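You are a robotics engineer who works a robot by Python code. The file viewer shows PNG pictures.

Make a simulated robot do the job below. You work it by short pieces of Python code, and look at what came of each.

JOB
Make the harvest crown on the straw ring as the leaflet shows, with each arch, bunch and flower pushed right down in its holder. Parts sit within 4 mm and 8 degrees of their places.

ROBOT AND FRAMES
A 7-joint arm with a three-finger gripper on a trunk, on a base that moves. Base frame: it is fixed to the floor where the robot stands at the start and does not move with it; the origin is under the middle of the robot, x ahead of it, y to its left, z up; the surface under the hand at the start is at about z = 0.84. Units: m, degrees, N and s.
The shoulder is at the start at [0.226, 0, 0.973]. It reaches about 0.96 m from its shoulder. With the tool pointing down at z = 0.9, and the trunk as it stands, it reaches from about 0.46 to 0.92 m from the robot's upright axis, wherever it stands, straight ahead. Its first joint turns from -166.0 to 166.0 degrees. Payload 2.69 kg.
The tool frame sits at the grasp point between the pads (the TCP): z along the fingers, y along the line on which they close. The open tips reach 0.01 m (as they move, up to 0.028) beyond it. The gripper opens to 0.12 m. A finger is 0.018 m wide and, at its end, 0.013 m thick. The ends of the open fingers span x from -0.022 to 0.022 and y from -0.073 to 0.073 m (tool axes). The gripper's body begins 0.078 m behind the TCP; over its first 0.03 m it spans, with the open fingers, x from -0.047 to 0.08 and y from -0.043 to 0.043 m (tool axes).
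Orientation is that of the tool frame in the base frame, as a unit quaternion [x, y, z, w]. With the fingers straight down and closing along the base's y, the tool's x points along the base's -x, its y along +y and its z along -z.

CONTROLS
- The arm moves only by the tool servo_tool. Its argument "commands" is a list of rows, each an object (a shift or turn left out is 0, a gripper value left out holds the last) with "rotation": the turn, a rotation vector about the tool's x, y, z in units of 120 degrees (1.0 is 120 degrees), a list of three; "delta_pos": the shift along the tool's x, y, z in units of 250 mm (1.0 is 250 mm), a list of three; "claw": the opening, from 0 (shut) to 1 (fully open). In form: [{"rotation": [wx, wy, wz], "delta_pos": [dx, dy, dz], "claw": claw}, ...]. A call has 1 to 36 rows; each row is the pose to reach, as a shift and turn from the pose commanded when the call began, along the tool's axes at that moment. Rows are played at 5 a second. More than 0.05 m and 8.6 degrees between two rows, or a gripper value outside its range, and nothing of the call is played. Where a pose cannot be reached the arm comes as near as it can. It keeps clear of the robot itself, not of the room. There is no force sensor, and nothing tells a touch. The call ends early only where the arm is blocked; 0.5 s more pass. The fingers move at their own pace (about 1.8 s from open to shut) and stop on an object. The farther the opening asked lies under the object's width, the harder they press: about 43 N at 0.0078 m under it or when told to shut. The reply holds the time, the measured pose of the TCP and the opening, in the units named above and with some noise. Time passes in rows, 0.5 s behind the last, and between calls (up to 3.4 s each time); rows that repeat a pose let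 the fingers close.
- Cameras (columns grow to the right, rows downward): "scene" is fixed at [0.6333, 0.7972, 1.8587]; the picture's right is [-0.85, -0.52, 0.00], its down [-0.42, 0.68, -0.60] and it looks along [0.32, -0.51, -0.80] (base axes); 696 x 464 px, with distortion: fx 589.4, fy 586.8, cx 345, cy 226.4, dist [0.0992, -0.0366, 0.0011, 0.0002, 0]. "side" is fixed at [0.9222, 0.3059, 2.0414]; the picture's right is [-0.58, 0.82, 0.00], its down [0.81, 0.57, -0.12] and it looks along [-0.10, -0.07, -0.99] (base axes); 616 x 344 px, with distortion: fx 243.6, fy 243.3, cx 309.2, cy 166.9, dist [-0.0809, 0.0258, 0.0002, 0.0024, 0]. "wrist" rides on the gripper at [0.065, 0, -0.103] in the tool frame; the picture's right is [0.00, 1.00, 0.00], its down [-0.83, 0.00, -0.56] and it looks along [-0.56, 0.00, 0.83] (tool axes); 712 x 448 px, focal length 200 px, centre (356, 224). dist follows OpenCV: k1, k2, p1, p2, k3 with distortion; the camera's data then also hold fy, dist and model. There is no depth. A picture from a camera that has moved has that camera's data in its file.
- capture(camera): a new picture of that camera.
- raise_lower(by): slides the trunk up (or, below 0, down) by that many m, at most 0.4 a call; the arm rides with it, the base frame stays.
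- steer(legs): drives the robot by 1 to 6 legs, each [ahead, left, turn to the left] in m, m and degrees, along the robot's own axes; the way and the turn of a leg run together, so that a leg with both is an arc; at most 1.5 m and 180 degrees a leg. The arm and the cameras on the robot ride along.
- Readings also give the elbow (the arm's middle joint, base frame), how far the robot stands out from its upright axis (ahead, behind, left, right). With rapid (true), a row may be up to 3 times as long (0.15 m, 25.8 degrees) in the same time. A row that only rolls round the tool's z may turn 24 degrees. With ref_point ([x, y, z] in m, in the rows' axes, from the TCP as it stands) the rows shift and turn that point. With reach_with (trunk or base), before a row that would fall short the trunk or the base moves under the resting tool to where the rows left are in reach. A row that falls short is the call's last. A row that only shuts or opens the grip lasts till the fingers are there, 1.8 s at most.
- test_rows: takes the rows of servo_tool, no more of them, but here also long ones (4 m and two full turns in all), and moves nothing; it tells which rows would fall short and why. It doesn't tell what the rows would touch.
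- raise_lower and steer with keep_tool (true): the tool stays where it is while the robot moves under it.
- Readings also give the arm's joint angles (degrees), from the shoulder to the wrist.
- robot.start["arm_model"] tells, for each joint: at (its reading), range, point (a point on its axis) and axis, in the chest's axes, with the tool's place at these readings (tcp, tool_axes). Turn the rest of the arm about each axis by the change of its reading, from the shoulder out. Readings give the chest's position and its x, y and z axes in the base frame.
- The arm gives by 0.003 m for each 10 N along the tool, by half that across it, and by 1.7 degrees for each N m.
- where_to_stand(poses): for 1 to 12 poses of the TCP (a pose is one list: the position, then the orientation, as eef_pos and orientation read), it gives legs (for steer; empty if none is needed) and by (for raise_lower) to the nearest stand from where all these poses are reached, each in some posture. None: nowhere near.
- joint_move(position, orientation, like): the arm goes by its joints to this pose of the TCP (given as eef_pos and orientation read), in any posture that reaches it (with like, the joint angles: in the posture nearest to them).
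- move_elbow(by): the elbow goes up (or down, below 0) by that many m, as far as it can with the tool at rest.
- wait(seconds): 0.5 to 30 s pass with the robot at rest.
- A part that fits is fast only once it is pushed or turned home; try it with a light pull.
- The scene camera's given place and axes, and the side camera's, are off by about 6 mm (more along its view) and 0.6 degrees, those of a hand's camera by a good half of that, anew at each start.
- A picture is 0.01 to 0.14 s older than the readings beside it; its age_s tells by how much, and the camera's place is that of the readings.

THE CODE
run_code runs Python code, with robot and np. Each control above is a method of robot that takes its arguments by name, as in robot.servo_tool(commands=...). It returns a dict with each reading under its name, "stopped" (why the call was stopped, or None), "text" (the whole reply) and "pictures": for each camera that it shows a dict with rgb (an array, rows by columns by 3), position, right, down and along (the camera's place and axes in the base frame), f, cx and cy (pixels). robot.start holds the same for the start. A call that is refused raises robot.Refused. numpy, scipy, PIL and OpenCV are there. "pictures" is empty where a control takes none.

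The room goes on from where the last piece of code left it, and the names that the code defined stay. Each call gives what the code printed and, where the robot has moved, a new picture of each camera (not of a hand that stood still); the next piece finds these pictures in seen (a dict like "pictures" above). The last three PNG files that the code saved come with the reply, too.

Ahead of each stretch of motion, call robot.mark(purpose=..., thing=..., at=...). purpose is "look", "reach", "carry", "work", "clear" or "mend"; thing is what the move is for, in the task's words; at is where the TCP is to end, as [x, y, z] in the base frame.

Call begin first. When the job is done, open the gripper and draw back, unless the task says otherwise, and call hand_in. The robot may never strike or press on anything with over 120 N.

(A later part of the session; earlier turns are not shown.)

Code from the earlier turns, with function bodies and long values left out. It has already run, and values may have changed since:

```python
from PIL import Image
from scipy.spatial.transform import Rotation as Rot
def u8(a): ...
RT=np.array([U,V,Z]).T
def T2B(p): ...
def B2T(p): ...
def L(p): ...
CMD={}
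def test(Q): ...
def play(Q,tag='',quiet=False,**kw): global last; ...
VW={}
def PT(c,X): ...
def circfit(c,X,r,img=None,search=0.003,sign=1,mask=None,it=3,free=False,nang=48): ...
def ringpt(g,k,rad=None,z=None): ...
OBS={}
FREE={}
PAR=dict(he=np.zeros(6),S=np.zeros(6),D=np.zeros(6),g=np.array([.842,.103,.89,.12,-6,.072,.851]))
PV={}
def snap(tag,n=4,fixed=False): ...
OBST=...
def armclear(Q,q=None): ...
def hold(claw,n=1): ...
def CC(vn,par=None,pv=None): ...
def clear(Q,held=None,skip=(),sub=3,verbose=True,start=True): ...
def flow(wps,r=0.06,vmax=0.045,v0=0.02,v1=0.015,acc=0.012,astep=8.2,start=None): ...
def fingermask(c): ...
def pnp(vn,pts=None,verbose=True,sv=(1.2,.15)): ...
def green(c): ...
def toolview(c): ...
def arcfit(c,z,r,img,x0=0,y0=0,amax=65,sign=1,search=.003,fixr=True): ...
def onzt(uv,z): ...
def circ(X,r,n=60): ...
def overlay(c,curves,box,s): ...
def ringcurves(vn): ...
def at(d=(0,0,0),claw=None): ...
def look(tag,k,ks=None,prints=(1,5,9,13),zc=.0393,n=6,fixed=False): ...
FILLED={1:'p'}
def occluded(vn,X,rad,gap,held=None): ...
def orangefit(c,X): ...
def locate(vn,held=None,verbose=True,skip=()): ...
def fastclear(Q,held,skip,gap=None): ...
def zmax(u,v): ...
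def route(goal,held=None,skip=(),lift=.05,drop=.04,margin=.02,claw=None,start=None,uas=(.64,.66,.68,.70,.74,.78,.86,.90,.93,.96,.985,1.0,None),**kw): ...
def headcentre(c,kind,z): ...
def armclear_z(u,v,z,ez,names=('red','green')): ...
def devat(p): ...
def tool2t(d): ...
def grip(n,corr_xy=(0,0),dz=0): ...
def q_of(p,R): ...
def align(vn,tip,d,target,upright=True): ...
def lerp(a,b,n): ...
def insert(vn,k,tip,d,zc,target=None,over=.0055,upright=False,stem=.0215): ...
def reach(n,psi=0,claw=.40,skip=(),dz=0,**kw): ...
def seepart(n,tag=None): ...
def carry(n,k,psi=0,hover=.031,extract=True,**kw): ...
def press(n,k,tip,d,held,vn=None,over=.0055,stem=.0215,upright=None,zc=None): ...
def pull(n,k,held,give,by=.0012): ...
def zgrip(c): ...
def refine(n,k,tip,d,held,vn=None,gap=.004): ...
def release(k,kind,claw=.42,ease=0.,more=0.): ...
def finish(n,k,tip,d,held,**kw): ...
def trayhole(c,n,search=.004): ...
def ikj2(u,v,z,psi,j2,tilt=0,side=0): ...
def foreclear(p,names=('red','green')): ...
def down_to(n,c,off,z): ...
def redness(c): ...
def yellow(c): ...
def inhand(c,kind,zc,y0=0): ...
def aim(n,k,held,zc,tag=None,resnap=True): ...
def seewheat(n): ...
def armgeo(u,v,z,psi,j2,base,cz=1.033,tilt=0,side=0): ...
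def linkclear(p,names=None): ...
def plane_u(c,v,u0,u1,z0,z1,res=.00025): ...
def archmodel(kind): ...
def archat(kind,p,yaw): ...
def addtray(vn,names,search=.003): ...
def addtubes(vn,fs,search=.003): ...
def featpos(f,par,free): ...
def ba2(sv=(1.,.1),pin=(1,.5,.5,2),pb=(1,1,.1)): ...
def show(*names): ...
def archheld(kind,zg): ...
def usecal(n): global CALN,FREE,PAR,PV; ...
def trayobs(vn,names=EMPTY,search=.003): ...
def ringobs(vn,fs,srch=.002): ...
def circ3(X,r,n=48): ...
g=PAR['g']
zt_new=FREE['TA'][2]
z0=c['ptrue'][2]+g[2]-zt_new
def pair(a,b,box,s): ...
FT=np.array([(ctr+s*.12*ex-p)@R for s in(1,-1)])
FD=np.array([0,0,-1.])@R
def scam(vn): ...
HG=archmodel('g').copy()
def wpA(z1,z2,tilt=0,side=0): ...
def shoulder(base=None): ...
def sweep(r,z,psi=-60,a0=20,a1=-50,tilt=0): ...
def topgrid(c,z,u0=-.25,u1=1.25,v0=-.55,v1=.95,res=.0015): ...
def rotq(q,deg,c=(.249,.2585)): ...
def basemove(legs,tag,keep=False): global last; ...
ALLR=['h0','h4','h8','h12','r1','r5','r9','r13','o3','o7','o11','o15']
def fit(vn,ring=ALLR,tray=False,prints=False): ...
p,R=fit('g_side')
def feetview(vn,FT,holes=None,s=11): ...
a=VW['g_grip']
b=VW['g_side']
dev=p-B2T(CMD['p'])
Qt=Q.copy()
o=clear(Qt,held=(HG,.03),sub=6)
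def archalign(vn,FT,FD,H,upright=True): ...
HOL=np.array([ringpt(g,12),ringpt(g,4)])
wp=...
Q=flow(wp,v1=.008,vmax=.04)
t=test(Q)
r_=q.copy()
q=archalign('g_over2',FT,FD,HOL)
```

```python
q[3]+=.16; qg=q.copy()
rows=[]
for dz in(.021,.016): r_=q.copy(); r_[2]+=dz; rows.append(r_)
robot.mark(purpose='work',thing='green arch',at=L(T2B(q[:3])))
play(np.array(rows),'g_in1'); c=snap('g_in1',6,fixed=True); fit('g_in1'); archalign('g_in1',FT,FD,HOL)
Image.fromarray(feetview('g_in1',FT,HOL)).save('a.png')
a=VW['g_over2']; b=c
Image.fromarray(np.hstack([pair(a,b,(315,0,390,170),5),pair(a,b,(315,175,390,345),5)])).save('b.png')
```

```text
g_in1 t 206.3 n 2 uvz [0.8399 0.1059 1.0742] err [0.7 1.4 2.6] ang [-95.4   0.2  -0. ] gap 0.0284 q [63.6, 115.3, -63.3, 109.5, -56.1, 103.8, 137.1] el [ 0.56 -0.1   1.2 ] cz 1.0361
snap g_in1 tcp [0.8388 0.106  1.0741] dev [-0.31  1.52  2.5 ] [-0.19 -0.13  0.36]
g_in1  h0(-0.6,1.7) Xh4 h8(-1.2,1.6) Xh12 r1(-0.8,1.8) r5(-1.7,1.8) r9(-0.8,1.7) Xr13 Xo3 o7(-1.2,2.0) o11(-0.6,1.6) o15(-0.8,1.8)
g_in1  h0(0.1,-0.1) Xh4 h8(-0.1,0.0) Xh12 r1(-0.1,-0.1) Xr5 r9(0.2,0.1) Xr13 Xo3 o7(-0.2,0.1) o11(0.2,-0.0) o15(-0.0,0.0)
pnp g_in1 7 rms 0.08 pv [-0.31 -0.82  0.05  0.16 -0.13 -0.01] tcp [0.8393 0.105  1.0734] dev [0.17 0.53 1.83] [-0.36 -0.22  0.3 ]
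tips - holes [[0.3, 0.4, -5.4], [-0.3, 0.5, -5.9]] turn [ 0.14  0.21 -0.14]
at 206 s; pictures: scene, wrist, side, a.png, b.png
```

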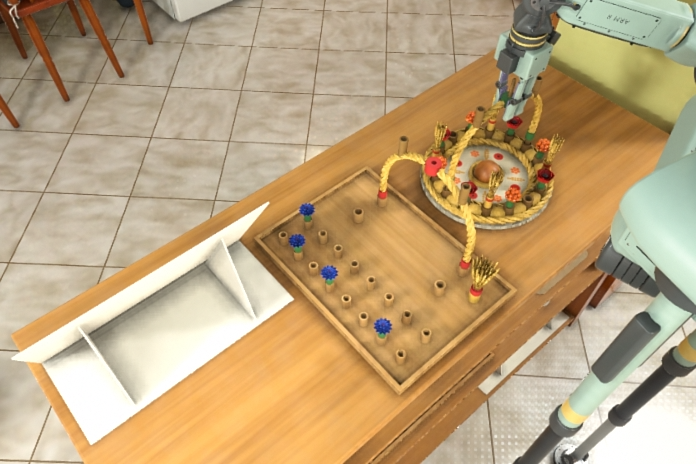

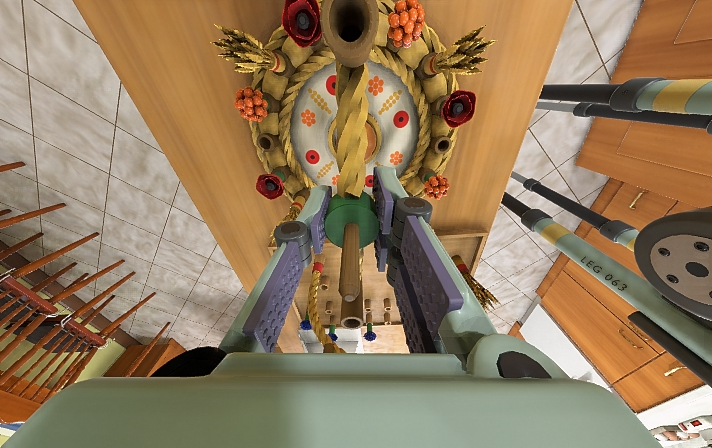

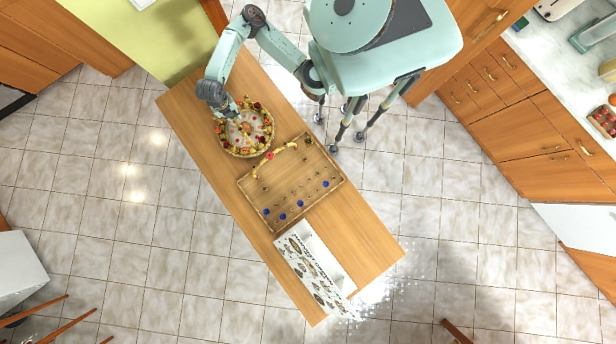

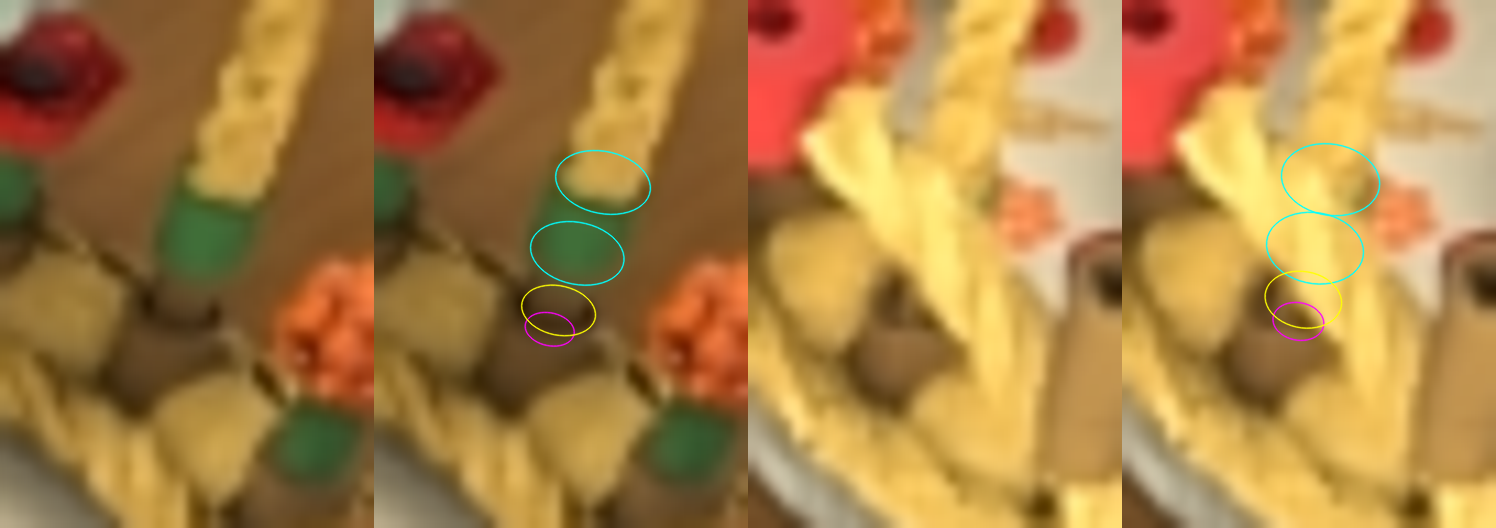

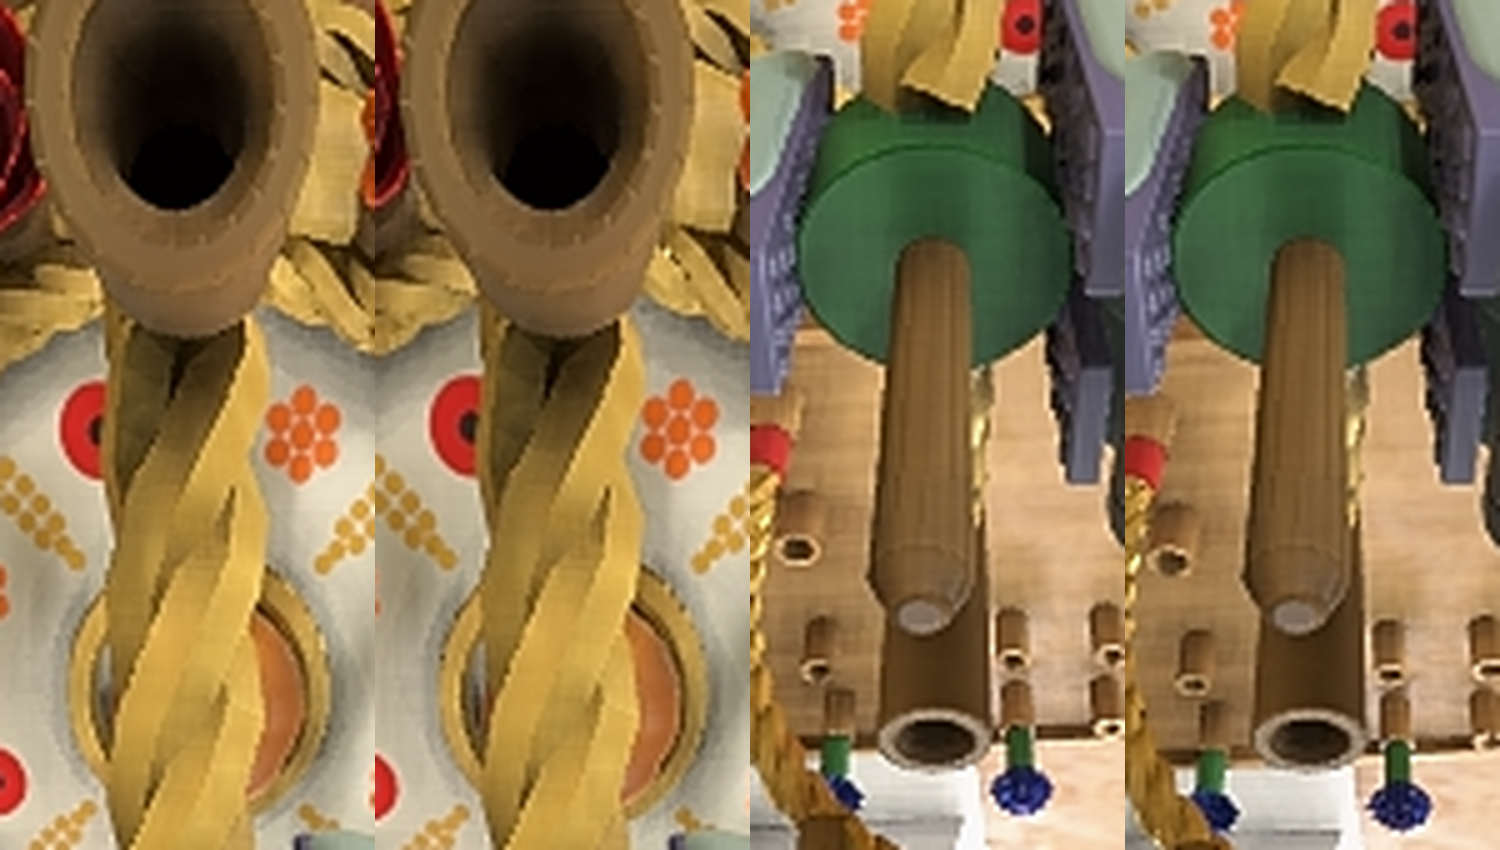

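```python
rows=[]
for dz in(.008,.001,-.004,-.0068,-.0068): r_=qg.copy(); r_[2]+=dz; r_[1]-=.0004; rows.append(r_)
play(np.array(rows),'g_in'); c=snap('g_in',8,fixed=True); fit('g_in'); archalign('g_in',FT,FD,HOL)
Image.fromarray(feetview('g_in',FT,HOL)).save('a.png')
a=VW['g_over2']; b=c
Image.fromarray(np.hstack([pair(a,b,(315,0,390,170),5),pair(a,b,(315,175,390,345),5)])).save('b.png')
```

```text
g_in t 207.4 n 5 uvz [0.8413 0.105  1.0564] err [2.2 0.9 7.6] ang [-95.6   0.4  -0.2] gap 0.0284 q [63.6, 114.3, -65.0, 111.3, -57.3, 102.0, 137.7] el [ 0.56 -0.11  1.2 ] cz 1.0367
snap g_in tcp [0.8411 0.1062 1.0554] dev [1.91 2.07 6.66] [-0.12 -0.01  0.14]
g_in  h0(0.4,1.2) Xh4 h8(0.9,0.8) Xh12 r1(0.6,1.0) r5(0.1,0.9) r9(1.2,1.0) Xr13 Xo3 o7(0.6,1.1) o11(1.2,1.1) o15(0.6,1.2)
g_in  h0(-0.0,-0.0) Xh4 h8(-0.1,0.1) Xh12 r1(-0.0,-0.1) r5(-0.6,-0.0) r9(0.3,0.0) Xr13 Xo3 o7(-0.2,0.2) o11(0.3,-0.0) o15(-0.0,-0.1)
pnp g_in 8 rms 0.13 pv [ 0.9  -0.22 -0.99  0.1  -0.08  0.06] tcp [0.8402 0.1053 1.056 ] dev [1.09 1.24 7.26] [-0.22 -0.04  0.04]
tips - holes [[0.1, 1.2, -23.0], [0.5, 1.2, -23.0]] turn [-0.    0.02  0.12]
at 207 s; pictures: scene, wrist, side, a.png, b.png
```

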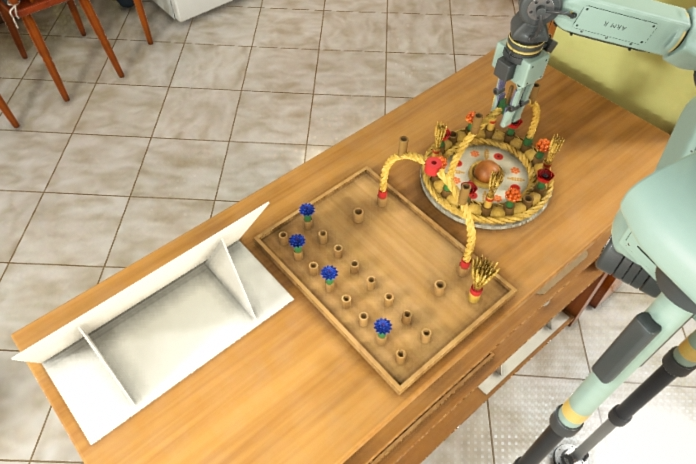

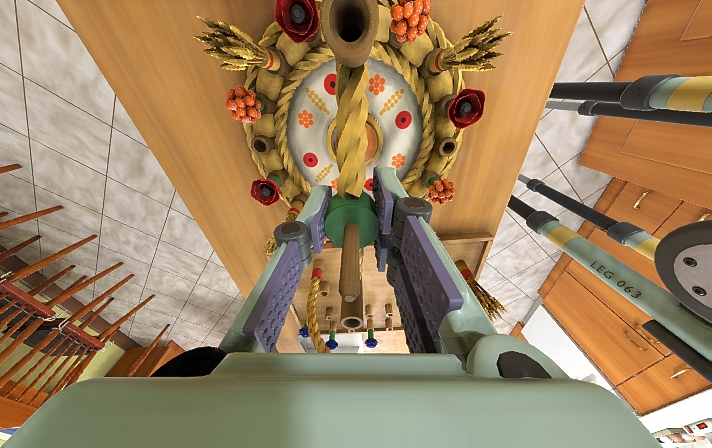

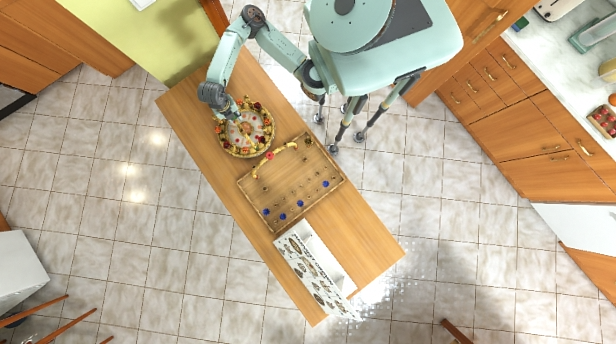

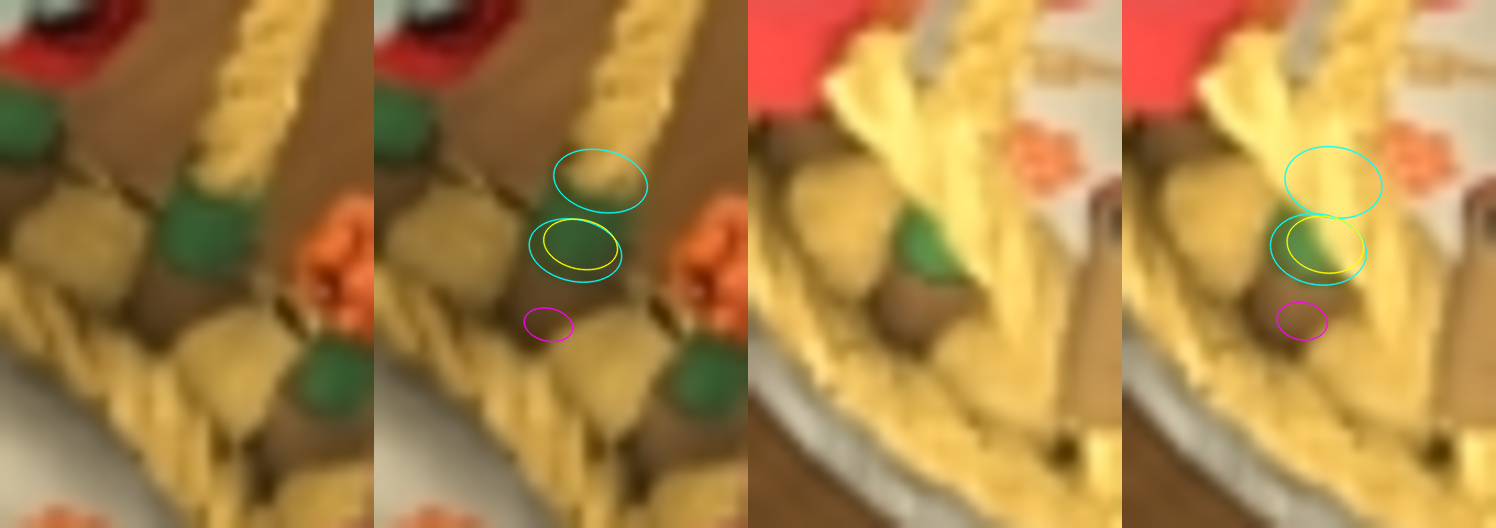

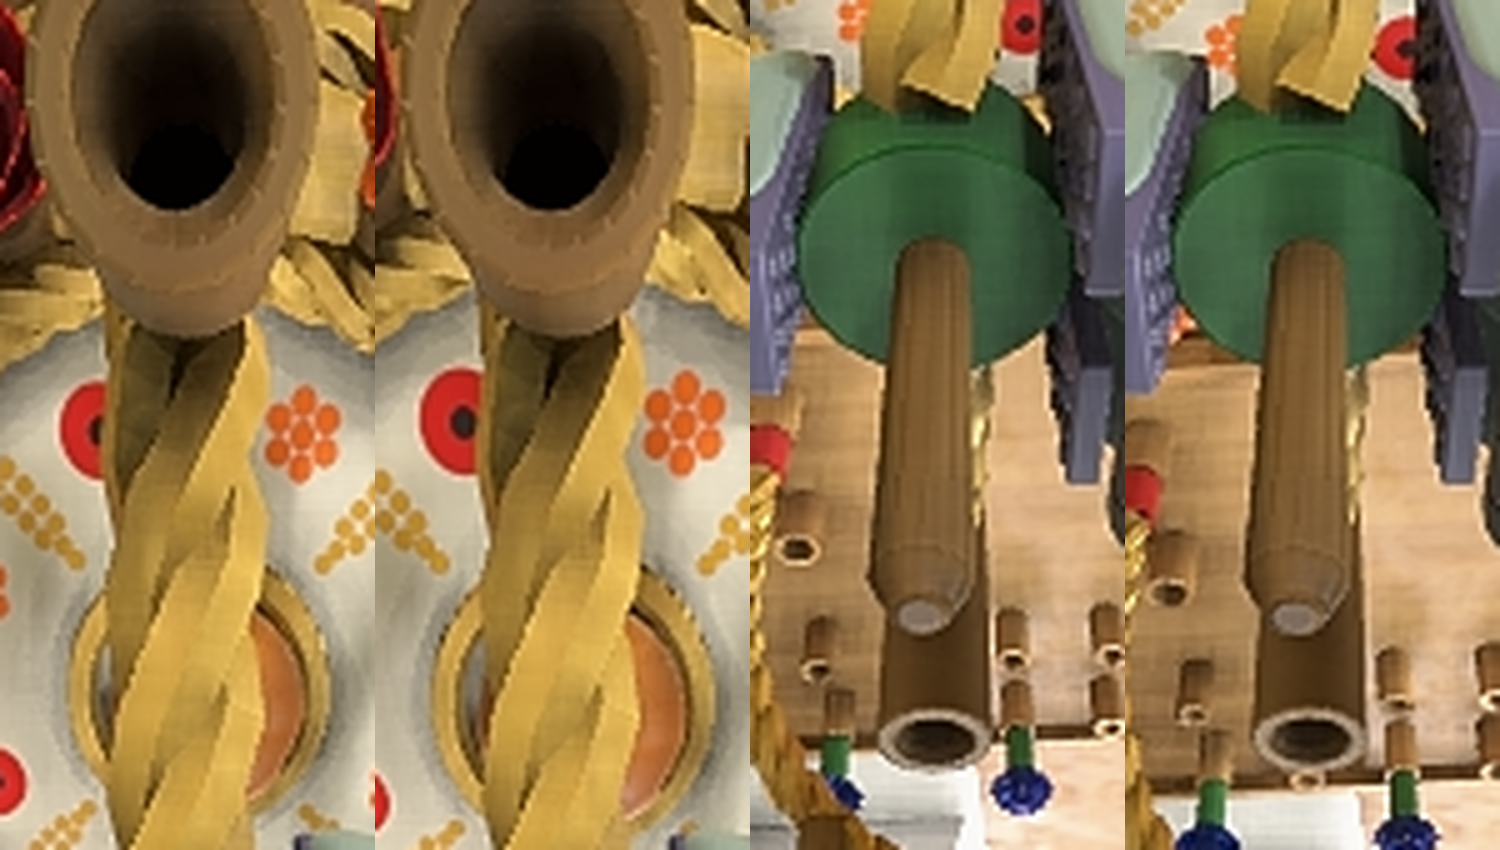

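```python
OBST['green']=archat('g',np.array([g[0],g[1],g[2]+.002]),g[4]+90); FILLED[4]='g'; FILLED[12]='g'
robot.mark(purpose='clear',thing='green arch',at=L(T2B([qg[0],qg[1],1.145])))
ZGR=1.081
play(np.array([at((0,0,.0055)),at((0,0,.0055),.38)]),'g_rel',quiet=True)
c=snap('g_rel',4); 
RH=FREE['rhub']
wp=[(qg[0],qg[1],1.15,-70,0,0,.38,.015),(RH[0],RH[1]-.001,1.14,-3,0,0,.38,.04),(RH[0]-.0008,RH[1]-.001,ZGR-.002,-.15,0,0,.36)]
Q=flow(wp,v1=.008); o=clear(Q,sub=4); print([(Q[i,:4].round(3),round(o[4*i+4][0]*1000),str(o[4*i+4][1])) for i in range(len(Q))]); t=test(Q); print(t); F=armclear(Q)
```

```text
snap g_rel tcp [0.8405 0.1064 1.0557] dev [1.36 2.36 1.42] [-0.16  0.01  0.12]
hand 0.003 (red, row 12.8)  rows 14
[(array([  0.839,   0.104,   1.079, -89.038]), 5, 'green'), (array([  0.839,   0.104,   1.109, -81.091]), 16, 'green'), (array([  0.839,   0.105,   1.138, -73.145]), 19, 'green'), (array([  0.838,   0.121,   1.149, -65.198]), 19, 'green'), (array([  0.835,   0.149,   1.148, -57.251]), 18, 'green'), (array([  0.832,   0.177,   1.147, -49.303]), 36, 'green'), (array([  0.83 ,   0.205,   1.146, -41.356]), 41, 'green'), (array([  0.827,   0.232,   1.145, -33.408]), 42, 'green'), (array([  0.824,   0.26 ,   1.143, -25.461]), 50, 'red'), (array([  0.822,   0.288,   1.142, -17.513]), 37, 'red'), (array([ 0.819,  0.315,  1.139, -9.566]), 33, 'red'), (array([ 0.817,  0.336,  1.117, -2.594]), 13, 'red'), (array([ 0.816,  0.338,  1.092, -0.779]), 3, 'red'), (array([ 0.816,  0.338,  1.079, -0.15 ]), 3, 'red')]
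every row is in reach
arm clearance 0.069 at row 13; max ik err 0.0001; end q [ 26. 111. -59. 111. -58. 109.  81.] elbow [0.73 0.01 1.18]
at 208 s; pictures: scene, wrist, side
```

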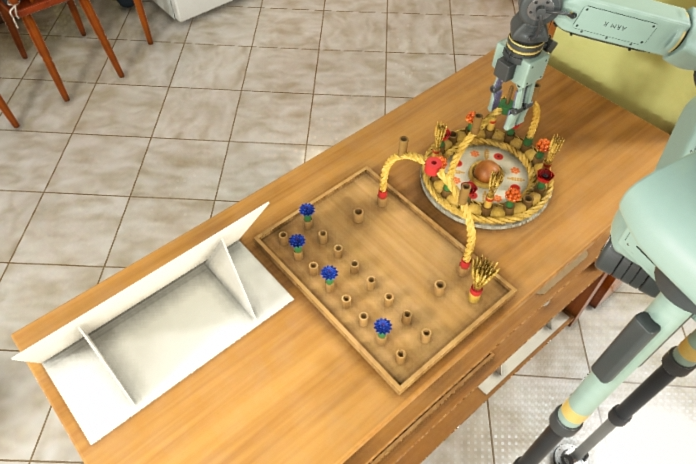

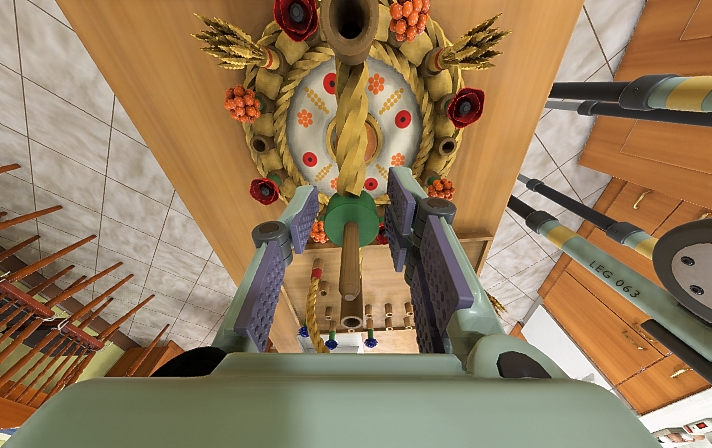

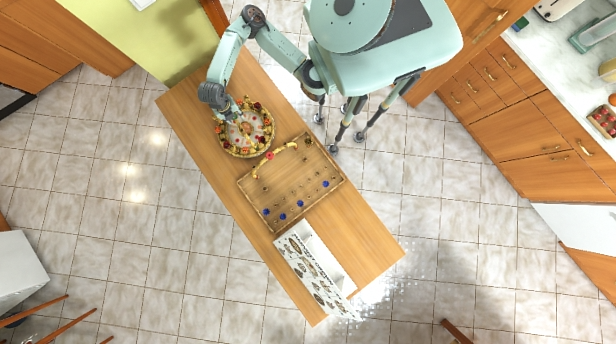

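```python
robot.mark(purpose='reach',thing='red arch',at=L(T2B([RH[0],RH[1],ZGR])))
wp=[(qg[0]+.001,qg[1]+.001,1.15,-74,0,0,.44,.015),(RH[0]-.0005,RH[1],1.142,-3,0,0,.46,.025),(RH[0]-.0008,RH[1]-.0005,ZGR-.002,-.15,0,0,.44)]
Q=flow(wp,v1=.008); o=clear(Q,sub=4); t=test(Q); print(t)
if 'fall short' not in t:
    play(Q,'r_at'); c=snap('r_at',8,fixed=True); p,R=fit('r_at',ring=[f for f in ALLR if f not in('h4','h12')],tray=True)
    cc=CC('r_at')
    for f in ['rhub','rt0','rt1']:
        o=circfit(cc,FREE[f],.0046 if f=='rhub' else .0056,free=True,search=.002); print(f,o and ((o['X']-FREE[f])*1000).round(2),o and round(o['r']*1000,2),o and round(o['rms']*1000,2),'tool',o and (((o['X']-p)@R)*1000).round(2))
    Image.fromarray(u8(c['rgb'])).resize((1424,896),Image.LANCZOS).save('b.png')
    cur=[(PT(cc,circ3(RH,r_)),(0,255,255)) for r_ in(.0048,.0147)]+[(PT(cc,circ3(RH-[0,0,.021],.0147)),(255,255,0))]
    for f in('rt0','rt1'): cur+=[(PT(cc,circ3(FREE[f],r_)),(0,255,255)) for r_ in(.0059,.0083)]
    Image.fromarray(np.hstack([overlay(cc,cur,(305,0,405,150),7),overlay(cc,cur,(305,160,405,310),7)])).save('a.png')
```

```text
hand 0.005 (green, row 0.0)  rows 14
every row is in reach
r_at t 211.6 n 14 uvz [0.816  0.3433 1.0829] err [0.  4.4 3.9] ang [ 0.1 -0.2  0. ] gap 0.0538 q [25.4, 111.7, -59.4, 110.3, -57.7, 108.5, 81.6] el [0.74 0.02 1.19] cz 1.0364
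snap r_at tcp [0.8158 0.341  1.0807] dev [-0.19  2.03  1.75] [-0.08 -0.09  0.18]
r_at  p1(-1.6,-1.5) o1(-1.6,-1.4) w3(-1.6,-1.7) o2(-1.4,-1.7) w4(-1.4,-1.9) p4(-1.6,-2.0) w2(-1.8,-1.8) p3(-1.5,-1.9) o4(-1.9,-2.2)
r_at  Xh8 r1(-0.8,-0.3) r5(-0.8,-0.6) r9(-0.5,-0.7) r13(-0.6,-0.3) Xo3 o7(-1.1,-0.4) Xo11 o15(-0.7,-0.2)
r_at  p1(0.2,-0.0) o1(0.1,0.1) w3(-0.0,-0.1) o2(0.0,0.0) w4(-0.1,-0.1) p4(-0.3,-0.1) w2(0.0,-0.1) p3(0.0,-0.0) o4(-0.5,-0.1)
r_at  Xh8 r1(0.1,0.1) r5(-0.1,0.2) r9(-0.1,-0.0) r13(-0.0,-0.1) Xo3 o7(-0.5,0.5) Xo11 o15(0.1,0.0)
pnp r_at 15 rms 0.13 pv [-1.37 -0.43 -1.26  0.04 -0.04  0.13] tcp [0.8169 0.3424 1.0815] dev [0.94 3.47 2.51] [-0.13 -0.13  0.05]
rhub [0.06 0.25 0.  ] 4.92 0.09 tool [-0.09  2.71  5.33]
rt0 [0.39 0.91 0.  ] 5.1 0.21 tool [78.34  1.95  3.41]
rt1 [-0.74  0.14  0.  ] 5.88 0.1 tool [-78.03   2.59   2.86]
at 212 s; pictures: scene, wrist, side, b.png, a.png
```

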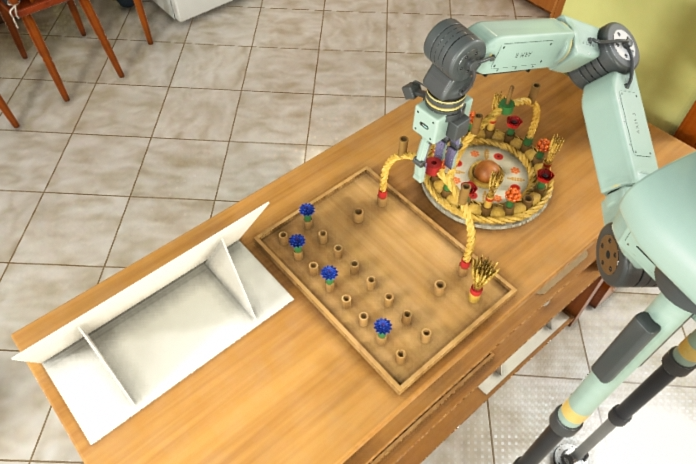

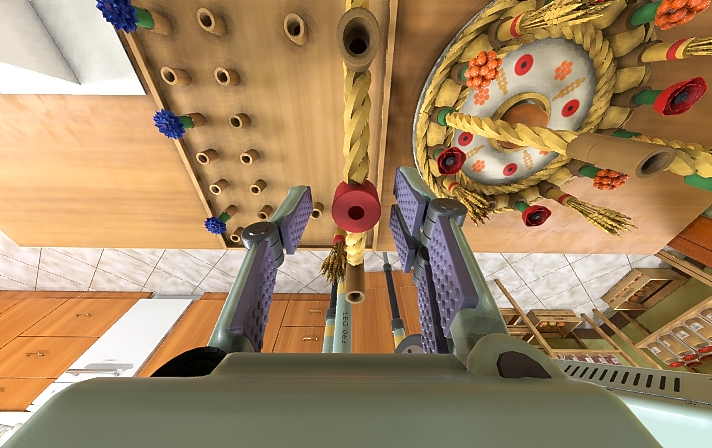

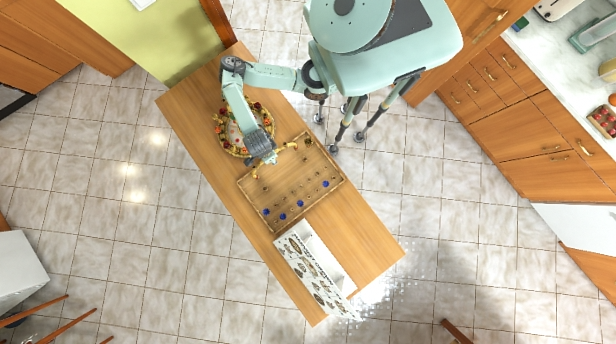

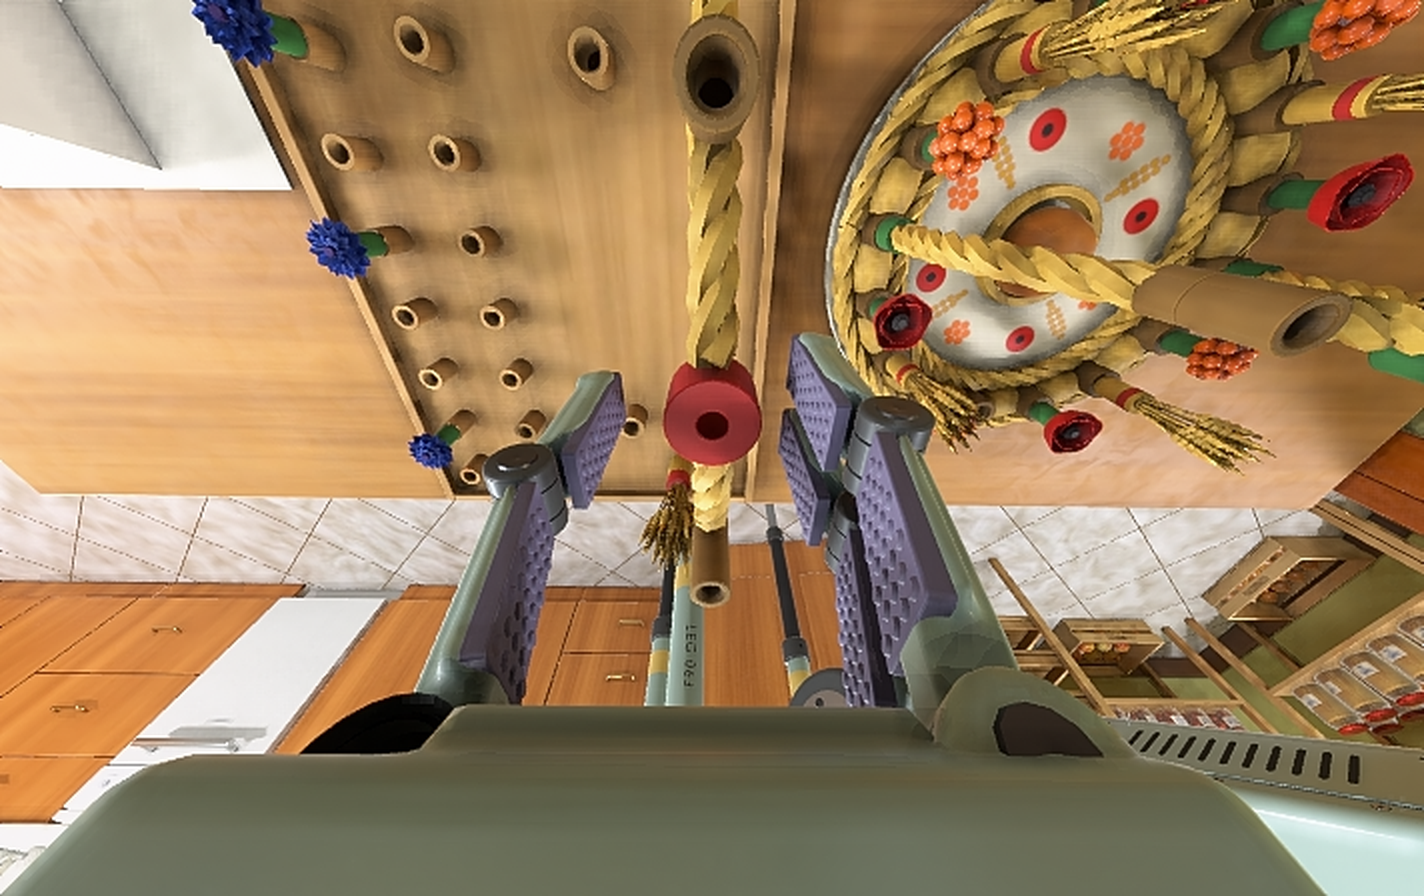

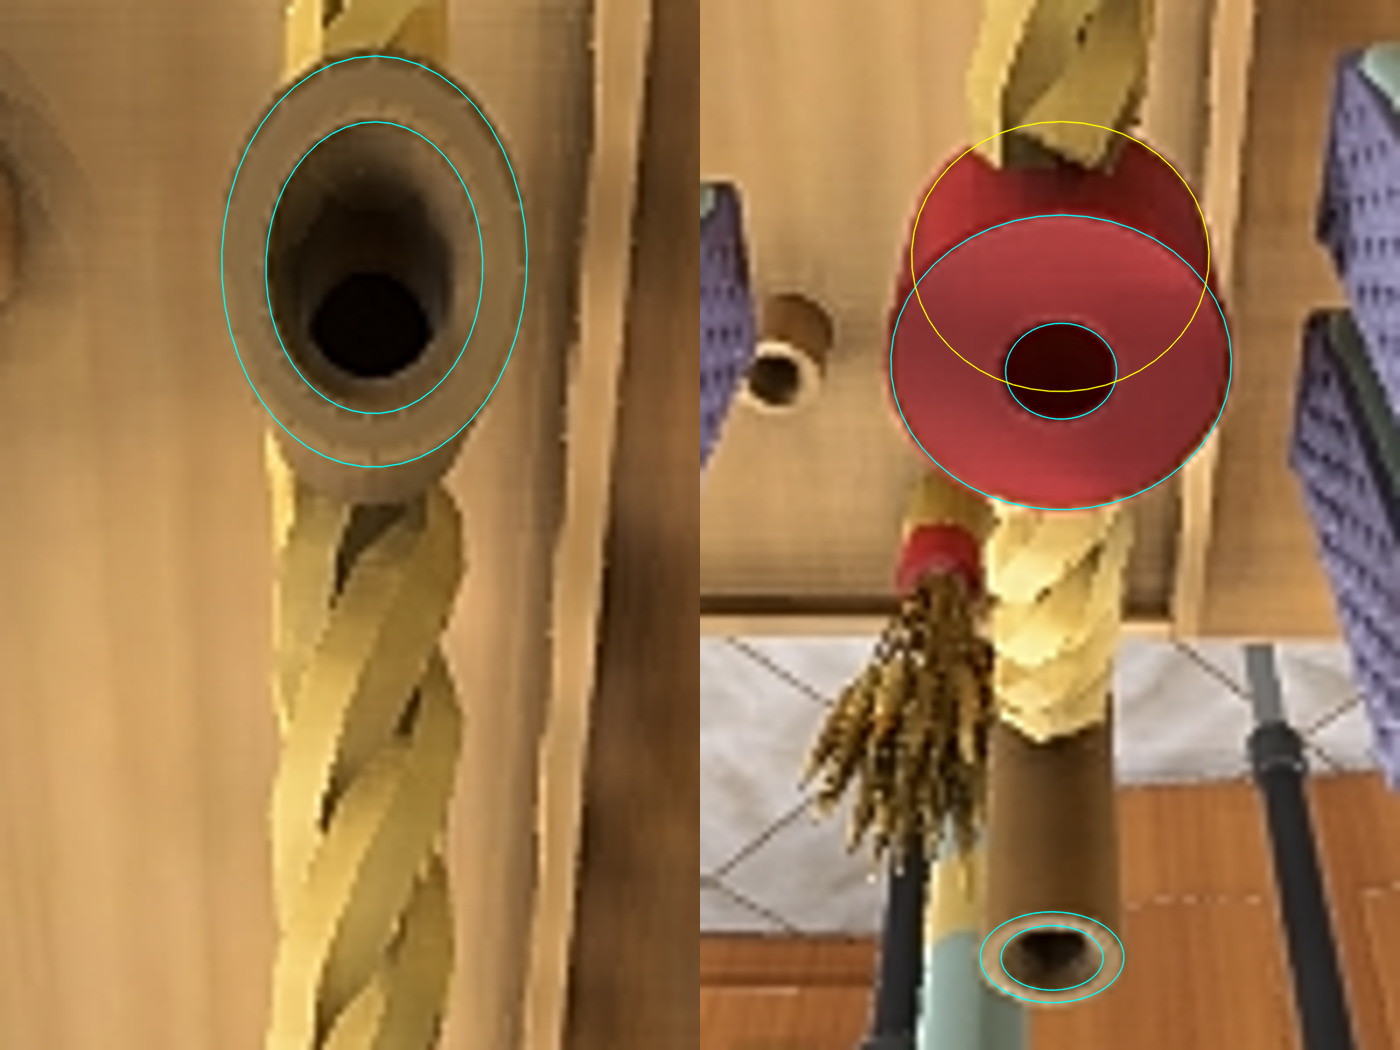

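```python
d=np.array([0,-.0027,-.001])
play(np.array([at(d),at(d,.17)]),'r_grip')
c=snap('r_grip',8,fixed=True); NG=[f for f in ALLR if f not in('h4','h12')]; p,R=fit('r_grip',ring=NG,tray=True); cc=CC('r_grip')
for f in ['rhub','rt0','rt1']:
    o=circfit(cc,FREE[f],.0046 if f=='rhub' else .0056,free=True,search=.002); print(f,o and ((o['X']-FREE[f])*1000).round(2),o and round(o['r']*1000,2),o and round(o['rms']*1000,2),'tool',o and (((o['X']-p)@R)*1000).round(2))
cur=[(PT(cc,circ3(RH,r_)),(0,255,255)) for r_ in(.0048,.0147)]+[(PT(cc,circ3(RH-[0,0,.021],.0147)),(255,255,0))]
for f in('rt0','rt1'): cur+=[(PT(cc,circ3(FREE[f],r_)),(0,255,255)) for r_ in(.0059,.0083)]
Image.fromarray(np.hstack([overlay(cc,cur,(305,0,405,150),7),overlay(cc,cur,(305,160,405,310),7)])).save('a.png')
cs=scam('r_grip'); uv=PT(cs,RH); box=(int(uv[0])-35,int(uv[1])-35,int(uv[0])+35,int(uv[1])+30)
cur=[(PT(cs,circ3(RH,.015)),(0,255,255)),(PT(cs,circ3(RH-[0,0,.022],.015)),(255,255,0))]+[(PT(cs,p+np.array([[-.009,-.0142,z],[-.009,-.027,z],[.009,-.027,z],[.009,-.0142,z]])@R.T),(255,0,255)) for z in(.028,)]
Image.fromarray(np.hstack([overlay(cs,[],box,11),overlay(cs,cur,box,11)])).save('b.png')
```

```text
r_grip t 213.0 n 2 uvz [0.8162 0.3404 1.0796] err [0.2 4.1 1.6] ang [ 0.1 -0.2  0. ] gap 0.0285 q [25.4, 110.7, -59.0, 110.6, -58.2, 109.1, 81.8] el [0.74 0.01 1.18] cz 1.0361
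snap r_grip tcp [0.8167 0.3395 1.0795] dev [0.68 3.27 1.48] [-0.01 -0.06  0.17]
r_grip  p1(-0.8,0.6) o1(-0.9,0.5) w3(-1.0,0.4) w4(-1.0,0.3) o3(-1.7,0.1) w2(-1.0,0.5) p2(-1.2,0.4) o4(-1.6,0.1)
r_grip  Xh8 r1(-0.1,0.7) r5(-0.4,0.6) r9(-0.1,0.4) r13(-0.1,0.7) Xo3 o7(-0.7,0.7) Xo11 o15(-0.2,0.8)
r_grip  p1(0.1,0.0) o1(0.0,-0.0) w3(0.0,-0.0) o3(-0.5,-0.1) w2(0.0,-0.1) p2(-0.0,-0.1) o4(-0.2,-0.2)
r_grip  Xh8 r1(0.1,0.1) r5(-0.0,0.2) r9(-0.1,-0.1) r13(-0.0,-0.0) Xo3 o7(-0.5,0.4) Xo11 o15(0.1,0.0)
pnp r_grip 13 rms 0.11 pv [-0.03 -0.35 -0.28  0.04  0.01  0.13] tcp [0.8172 0.3395 1.0795] dev [1.2  3.29 1.47] [-0.09 -0.09  0.07]
rhub [-0.07 -0.7   0.  ] 4.96 0.01 tool [-0.48  0.78  3.29]
rt0 [ 0.29 -0.61  0.  ] 5.13 0.2 tool [77.99  0.61  1.31]
rt1 [-0.76 -0.3   0.  ] 5.88 0.11 tool [-78.3    0.13   0.87]
at 213 s; pictures: scene, wrist, side, a.png, b.png
```

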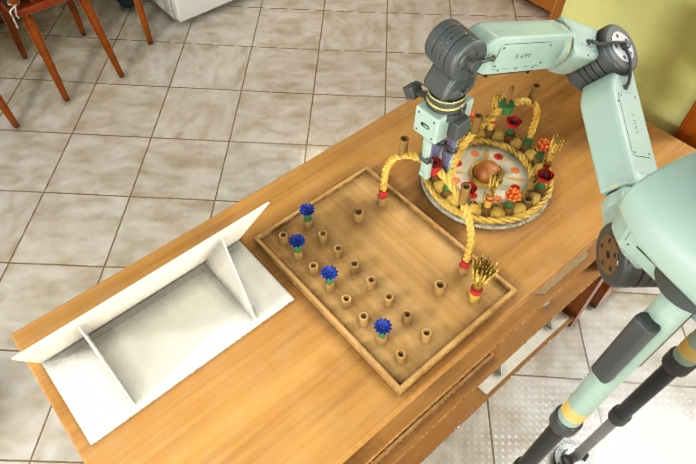

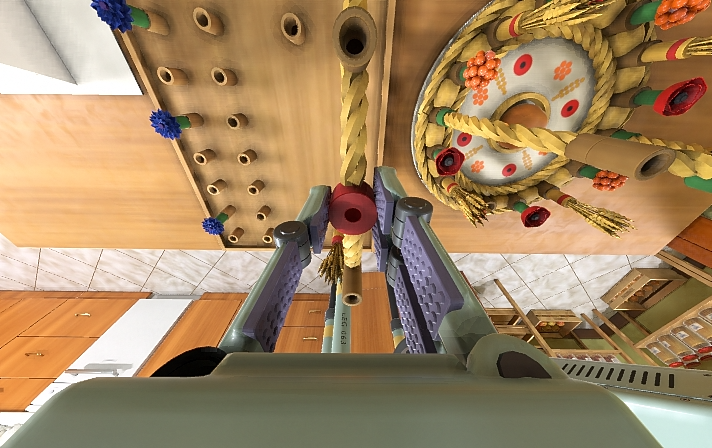

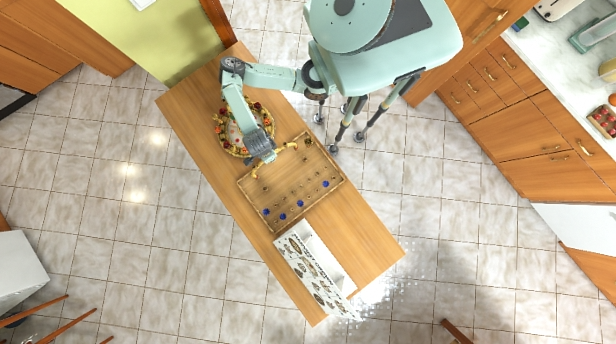

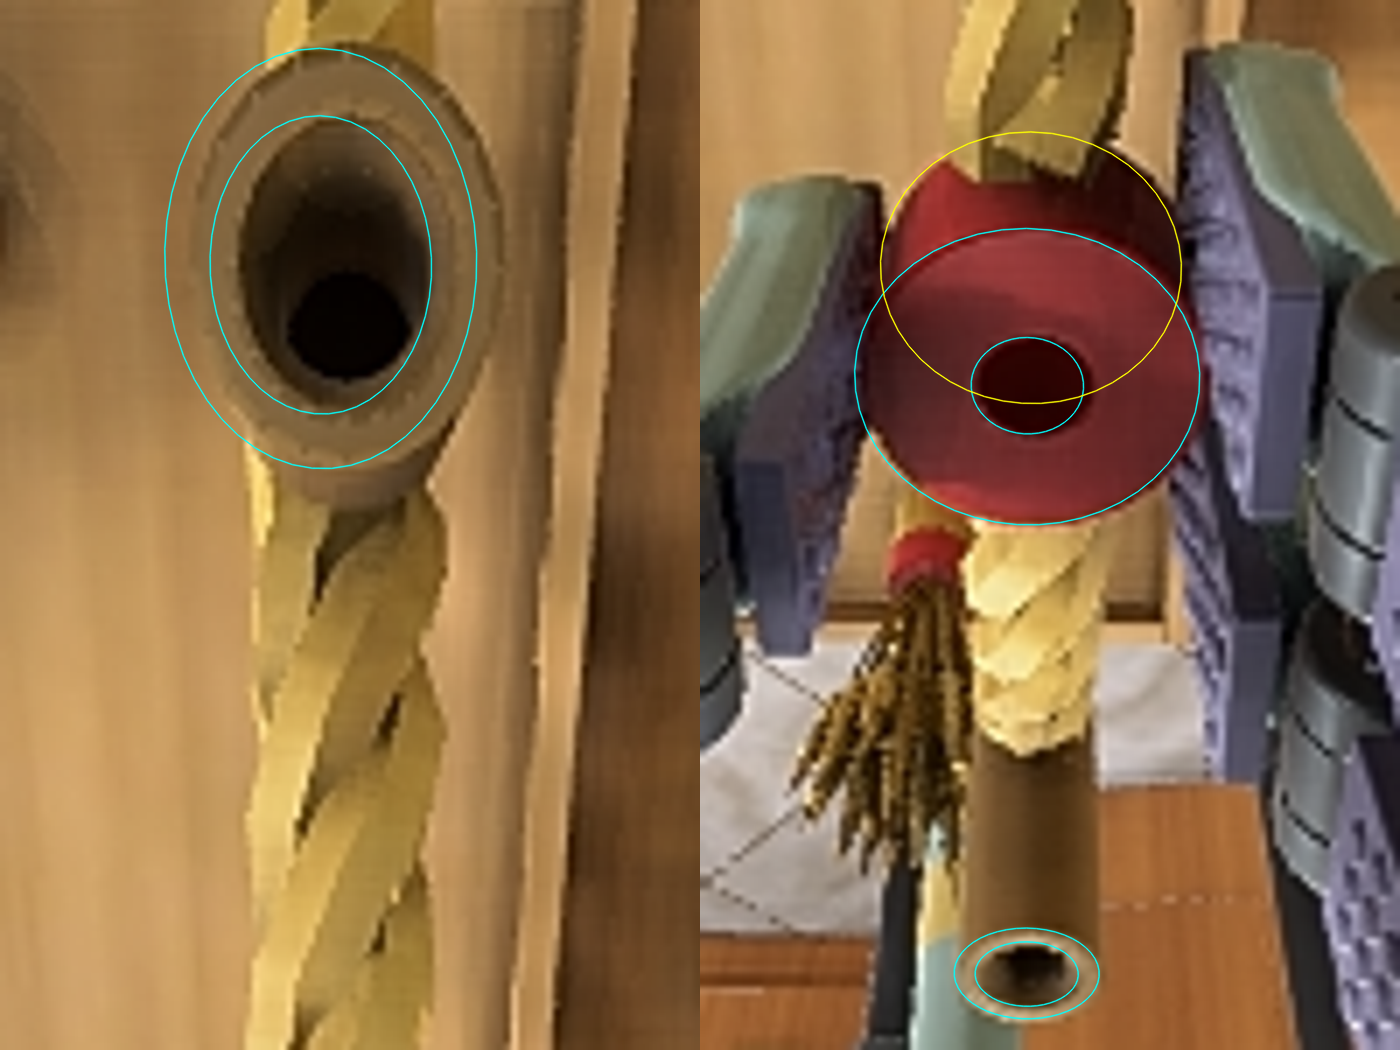

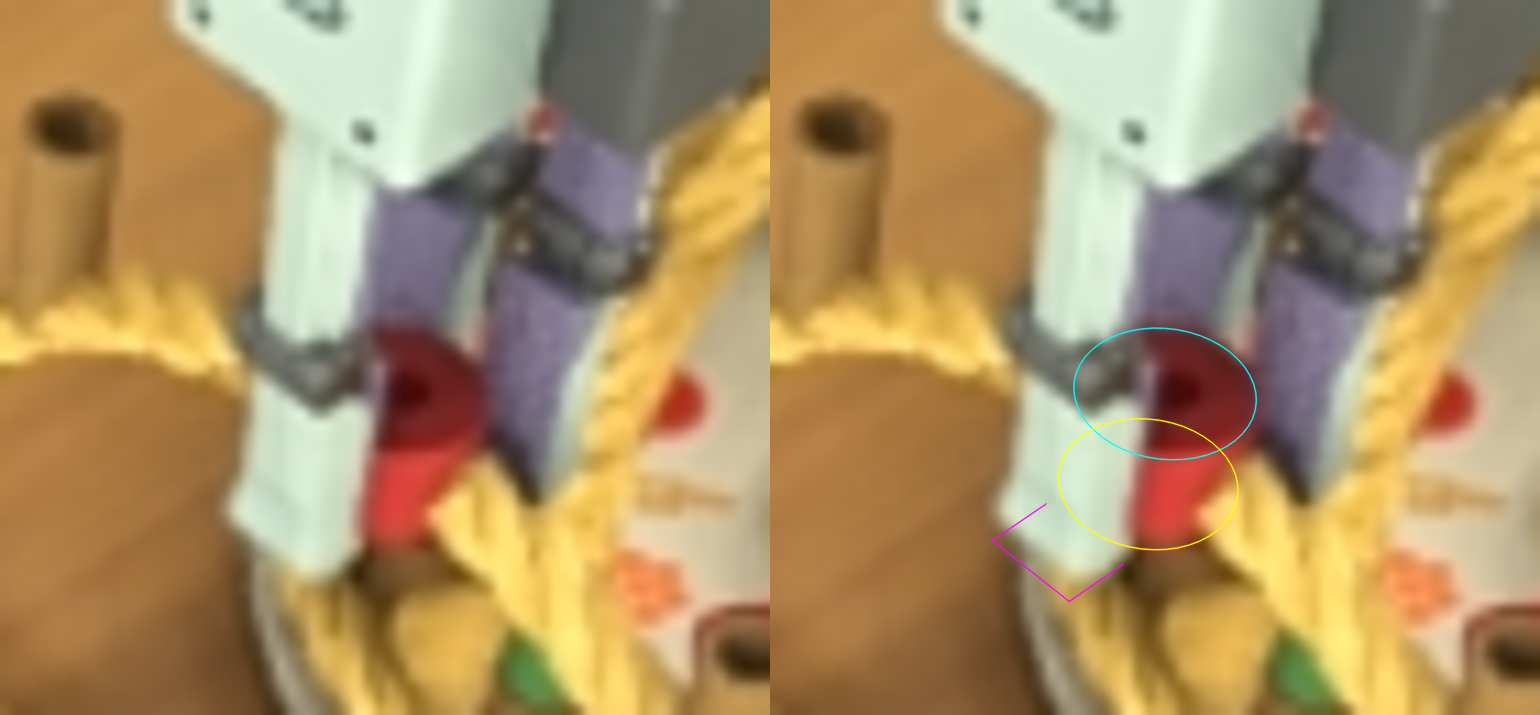

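```python
c=VW['r_grip']; p=c['ptrue']; R=RT.T@c['Rtrue']
yw=np.radians(-.2); ctr=np.array([0.8168,0.3397,zt_new]); ex=np.array([np.cos(yw),np.sin(yw),0])
FTR=np.array([(ctr+s*.12*ex-p)@R for s in(1,-1)]); HUBT=np.array([-.00048,.00078,.00329]); dn=FTR.mean(0)-HUBT; xx=(FTR[0]-FTR[1])/.24; dn-=xx*(xx@dn); FDR=dn/np.linalg.norm(dn); print((FTR*1000).round(2),FDR)
HR=archmodel('r').copy(); HR[:,1]*=-1; HR[:,2]=FTR[:,2].mean()-HR[:,2]
HOLR=np.array([ringpt(g,0),ringpt(g,8)]); q=archalign('r_grip',FTR,FDR,HOLR); print(q.round(4))
q[1]+=.001
OBR=OBST.pop('red',None)
zp=g[2]+(1.098-zt_new); print('pin top',zp,'hub bottom at seat',g[2]+FTR[:,2].mean()-.0253)
HOV=zp+.005-(g[2]+FTR[:,2].mean()-.0253); print('hover above seat',HOV)
E=np.array([at((0,0,dz)) for dz in (.005,.013,.024,.038)]); p0=E[-1]
for du,zz in((.008,1.178),(.012,1.178),(.004,1.178)):
    wp=[(p0[0]+.002,p0[1]-.002,1.176,-1,0,0,None,.03),(q[0]+du+.004,.235,zz,q[3],*q[4:6],None,.04),(q[0]+du,.15,zz,*q[3:6],None,.02),(q[0],q[1],zz-.003,*q[3:6],None,.02),(q[0],q[1],q[2]+HOV,*q[3:6])]
    Q=np.r_[E,flow(wp,start=p0,v1=.008,vmax=.04)]; Qt=Q.copy(); Qt[:,:3]+=[.001,.002,.0015]
    o=clear(Qt,held=(HR,.03),sub=6); print(du,[(Q[i,:3].round(3),round(min(x[2] for x in o[6*i+1:6*i+7])*1000),str(o[6*i+6][3])) for i in range(3,len(Q))]); print(test(Q))
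```

```text
[[ 119.29   -0.23  204.01]
 [-120.71   -0.72  203.61]] [-0.0016 -0.0063  1.    ]
tips - holes [[-22.0, 246.8, -35.3], [-23.2, 224.0, -35.3]] turn [-0.27  0.01 -5.46]
[ 0.8387  0.1019  1.0913 -5.6149  0.0002 -0.2694  0.17  ]
pin top 1.111299045565063 hub bottom at seat 1.0674680220638777
hover above seat 0.04883102350118529
hand 0.012 (green, row 14.0) part 0.005 (green, row 14.0) rows 14
0.008 [(array([0.816, 0.336, 1.116]), 26, 'top'), (array([0.817, 0.335, 1.14 ]), 25, 'top'), (array([0.821, 0.325, 1.171]), 27, 'top'), (array([0.832, 0.291, 1.177]), 42, 'top'), (array([0.843, 0.255, 1.178]), 50, 'R2'), (array([0.849, 0.218, 1.178]), 23, 'R2'), (array([0.848, 0.181, 1.178]), 12, 'R6'), (array([0.845, 0.144, 1.177]), 13, 'R7'), (array([0.84 , 0.111, 1.173]), 16, 'R7'), (array([0.839, 0.103, 1.153]), 17, 'green'), (array([0.839, 0.103, 1.14 ]), 5, 'green')]
every row is in reach
hand 0.012 (green, row 14.0) part 0.005 (green, row 14.0) rows 14
0.012 [(array([0.816, 0.336, 1.116]), 26, 'top'), (array([0.817, 0.335, 1.14 ]), 25, 'top'), (array([0.821, 0.325, 1.171]), 27, 'top'), (array([0.834, 0.291, 1.177]), 43, 'top'), (array([0.846, 0.255, 1.178]), 52, 'R2'), (array([0.853, 0.218, 1.178]), 23, 'R6'), (array([0.852, 0.181, 1.178]), 8, 'R6'), (array([0.849, 0.144, 1.177]), 10, 'R7'), (array([0.841, 0.111, 1.173]), 15, 'R7'), (array([0.839, 0.103, 1.153]), 17, 'green'), (array([0.839, 0.103, 1.14 ]), 5, 'green')]
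every row is in reach
hand 0.012 (green, row 14.0) part 0.005 (green, row 14.0) rows 14
0.004 [(array([0.816, 0.336, 1.116]), 26, 'top'), (array([0.817, 0.335, 1.14 ]), 25, 'top'), (array([0.82 , 0.325, 1.17 ]), 27, 'top'), (array([0.831, 0.291, 1.177]), 42, 'top'), (array([0.84 , 0.255, 1.178]), 49, 'R2'), (array([0.845, 0.218, 1.178]), 19, 'R2'), (array([0.844, 0.181, 1.178]), 9, 'R2'), (array([0.842, 0.144, 1.177]), 13, 'R7'), (array([0.839, 0.111, 1.173]), 17, 'R7'), (array([0.839, 0.103, 1.153]), 17, 'green'), (array([0.839, 0.103, 1.14 ]), 5, 'green')]
every row is in reach
at 213 s; pictures: scene, wrist, side
```

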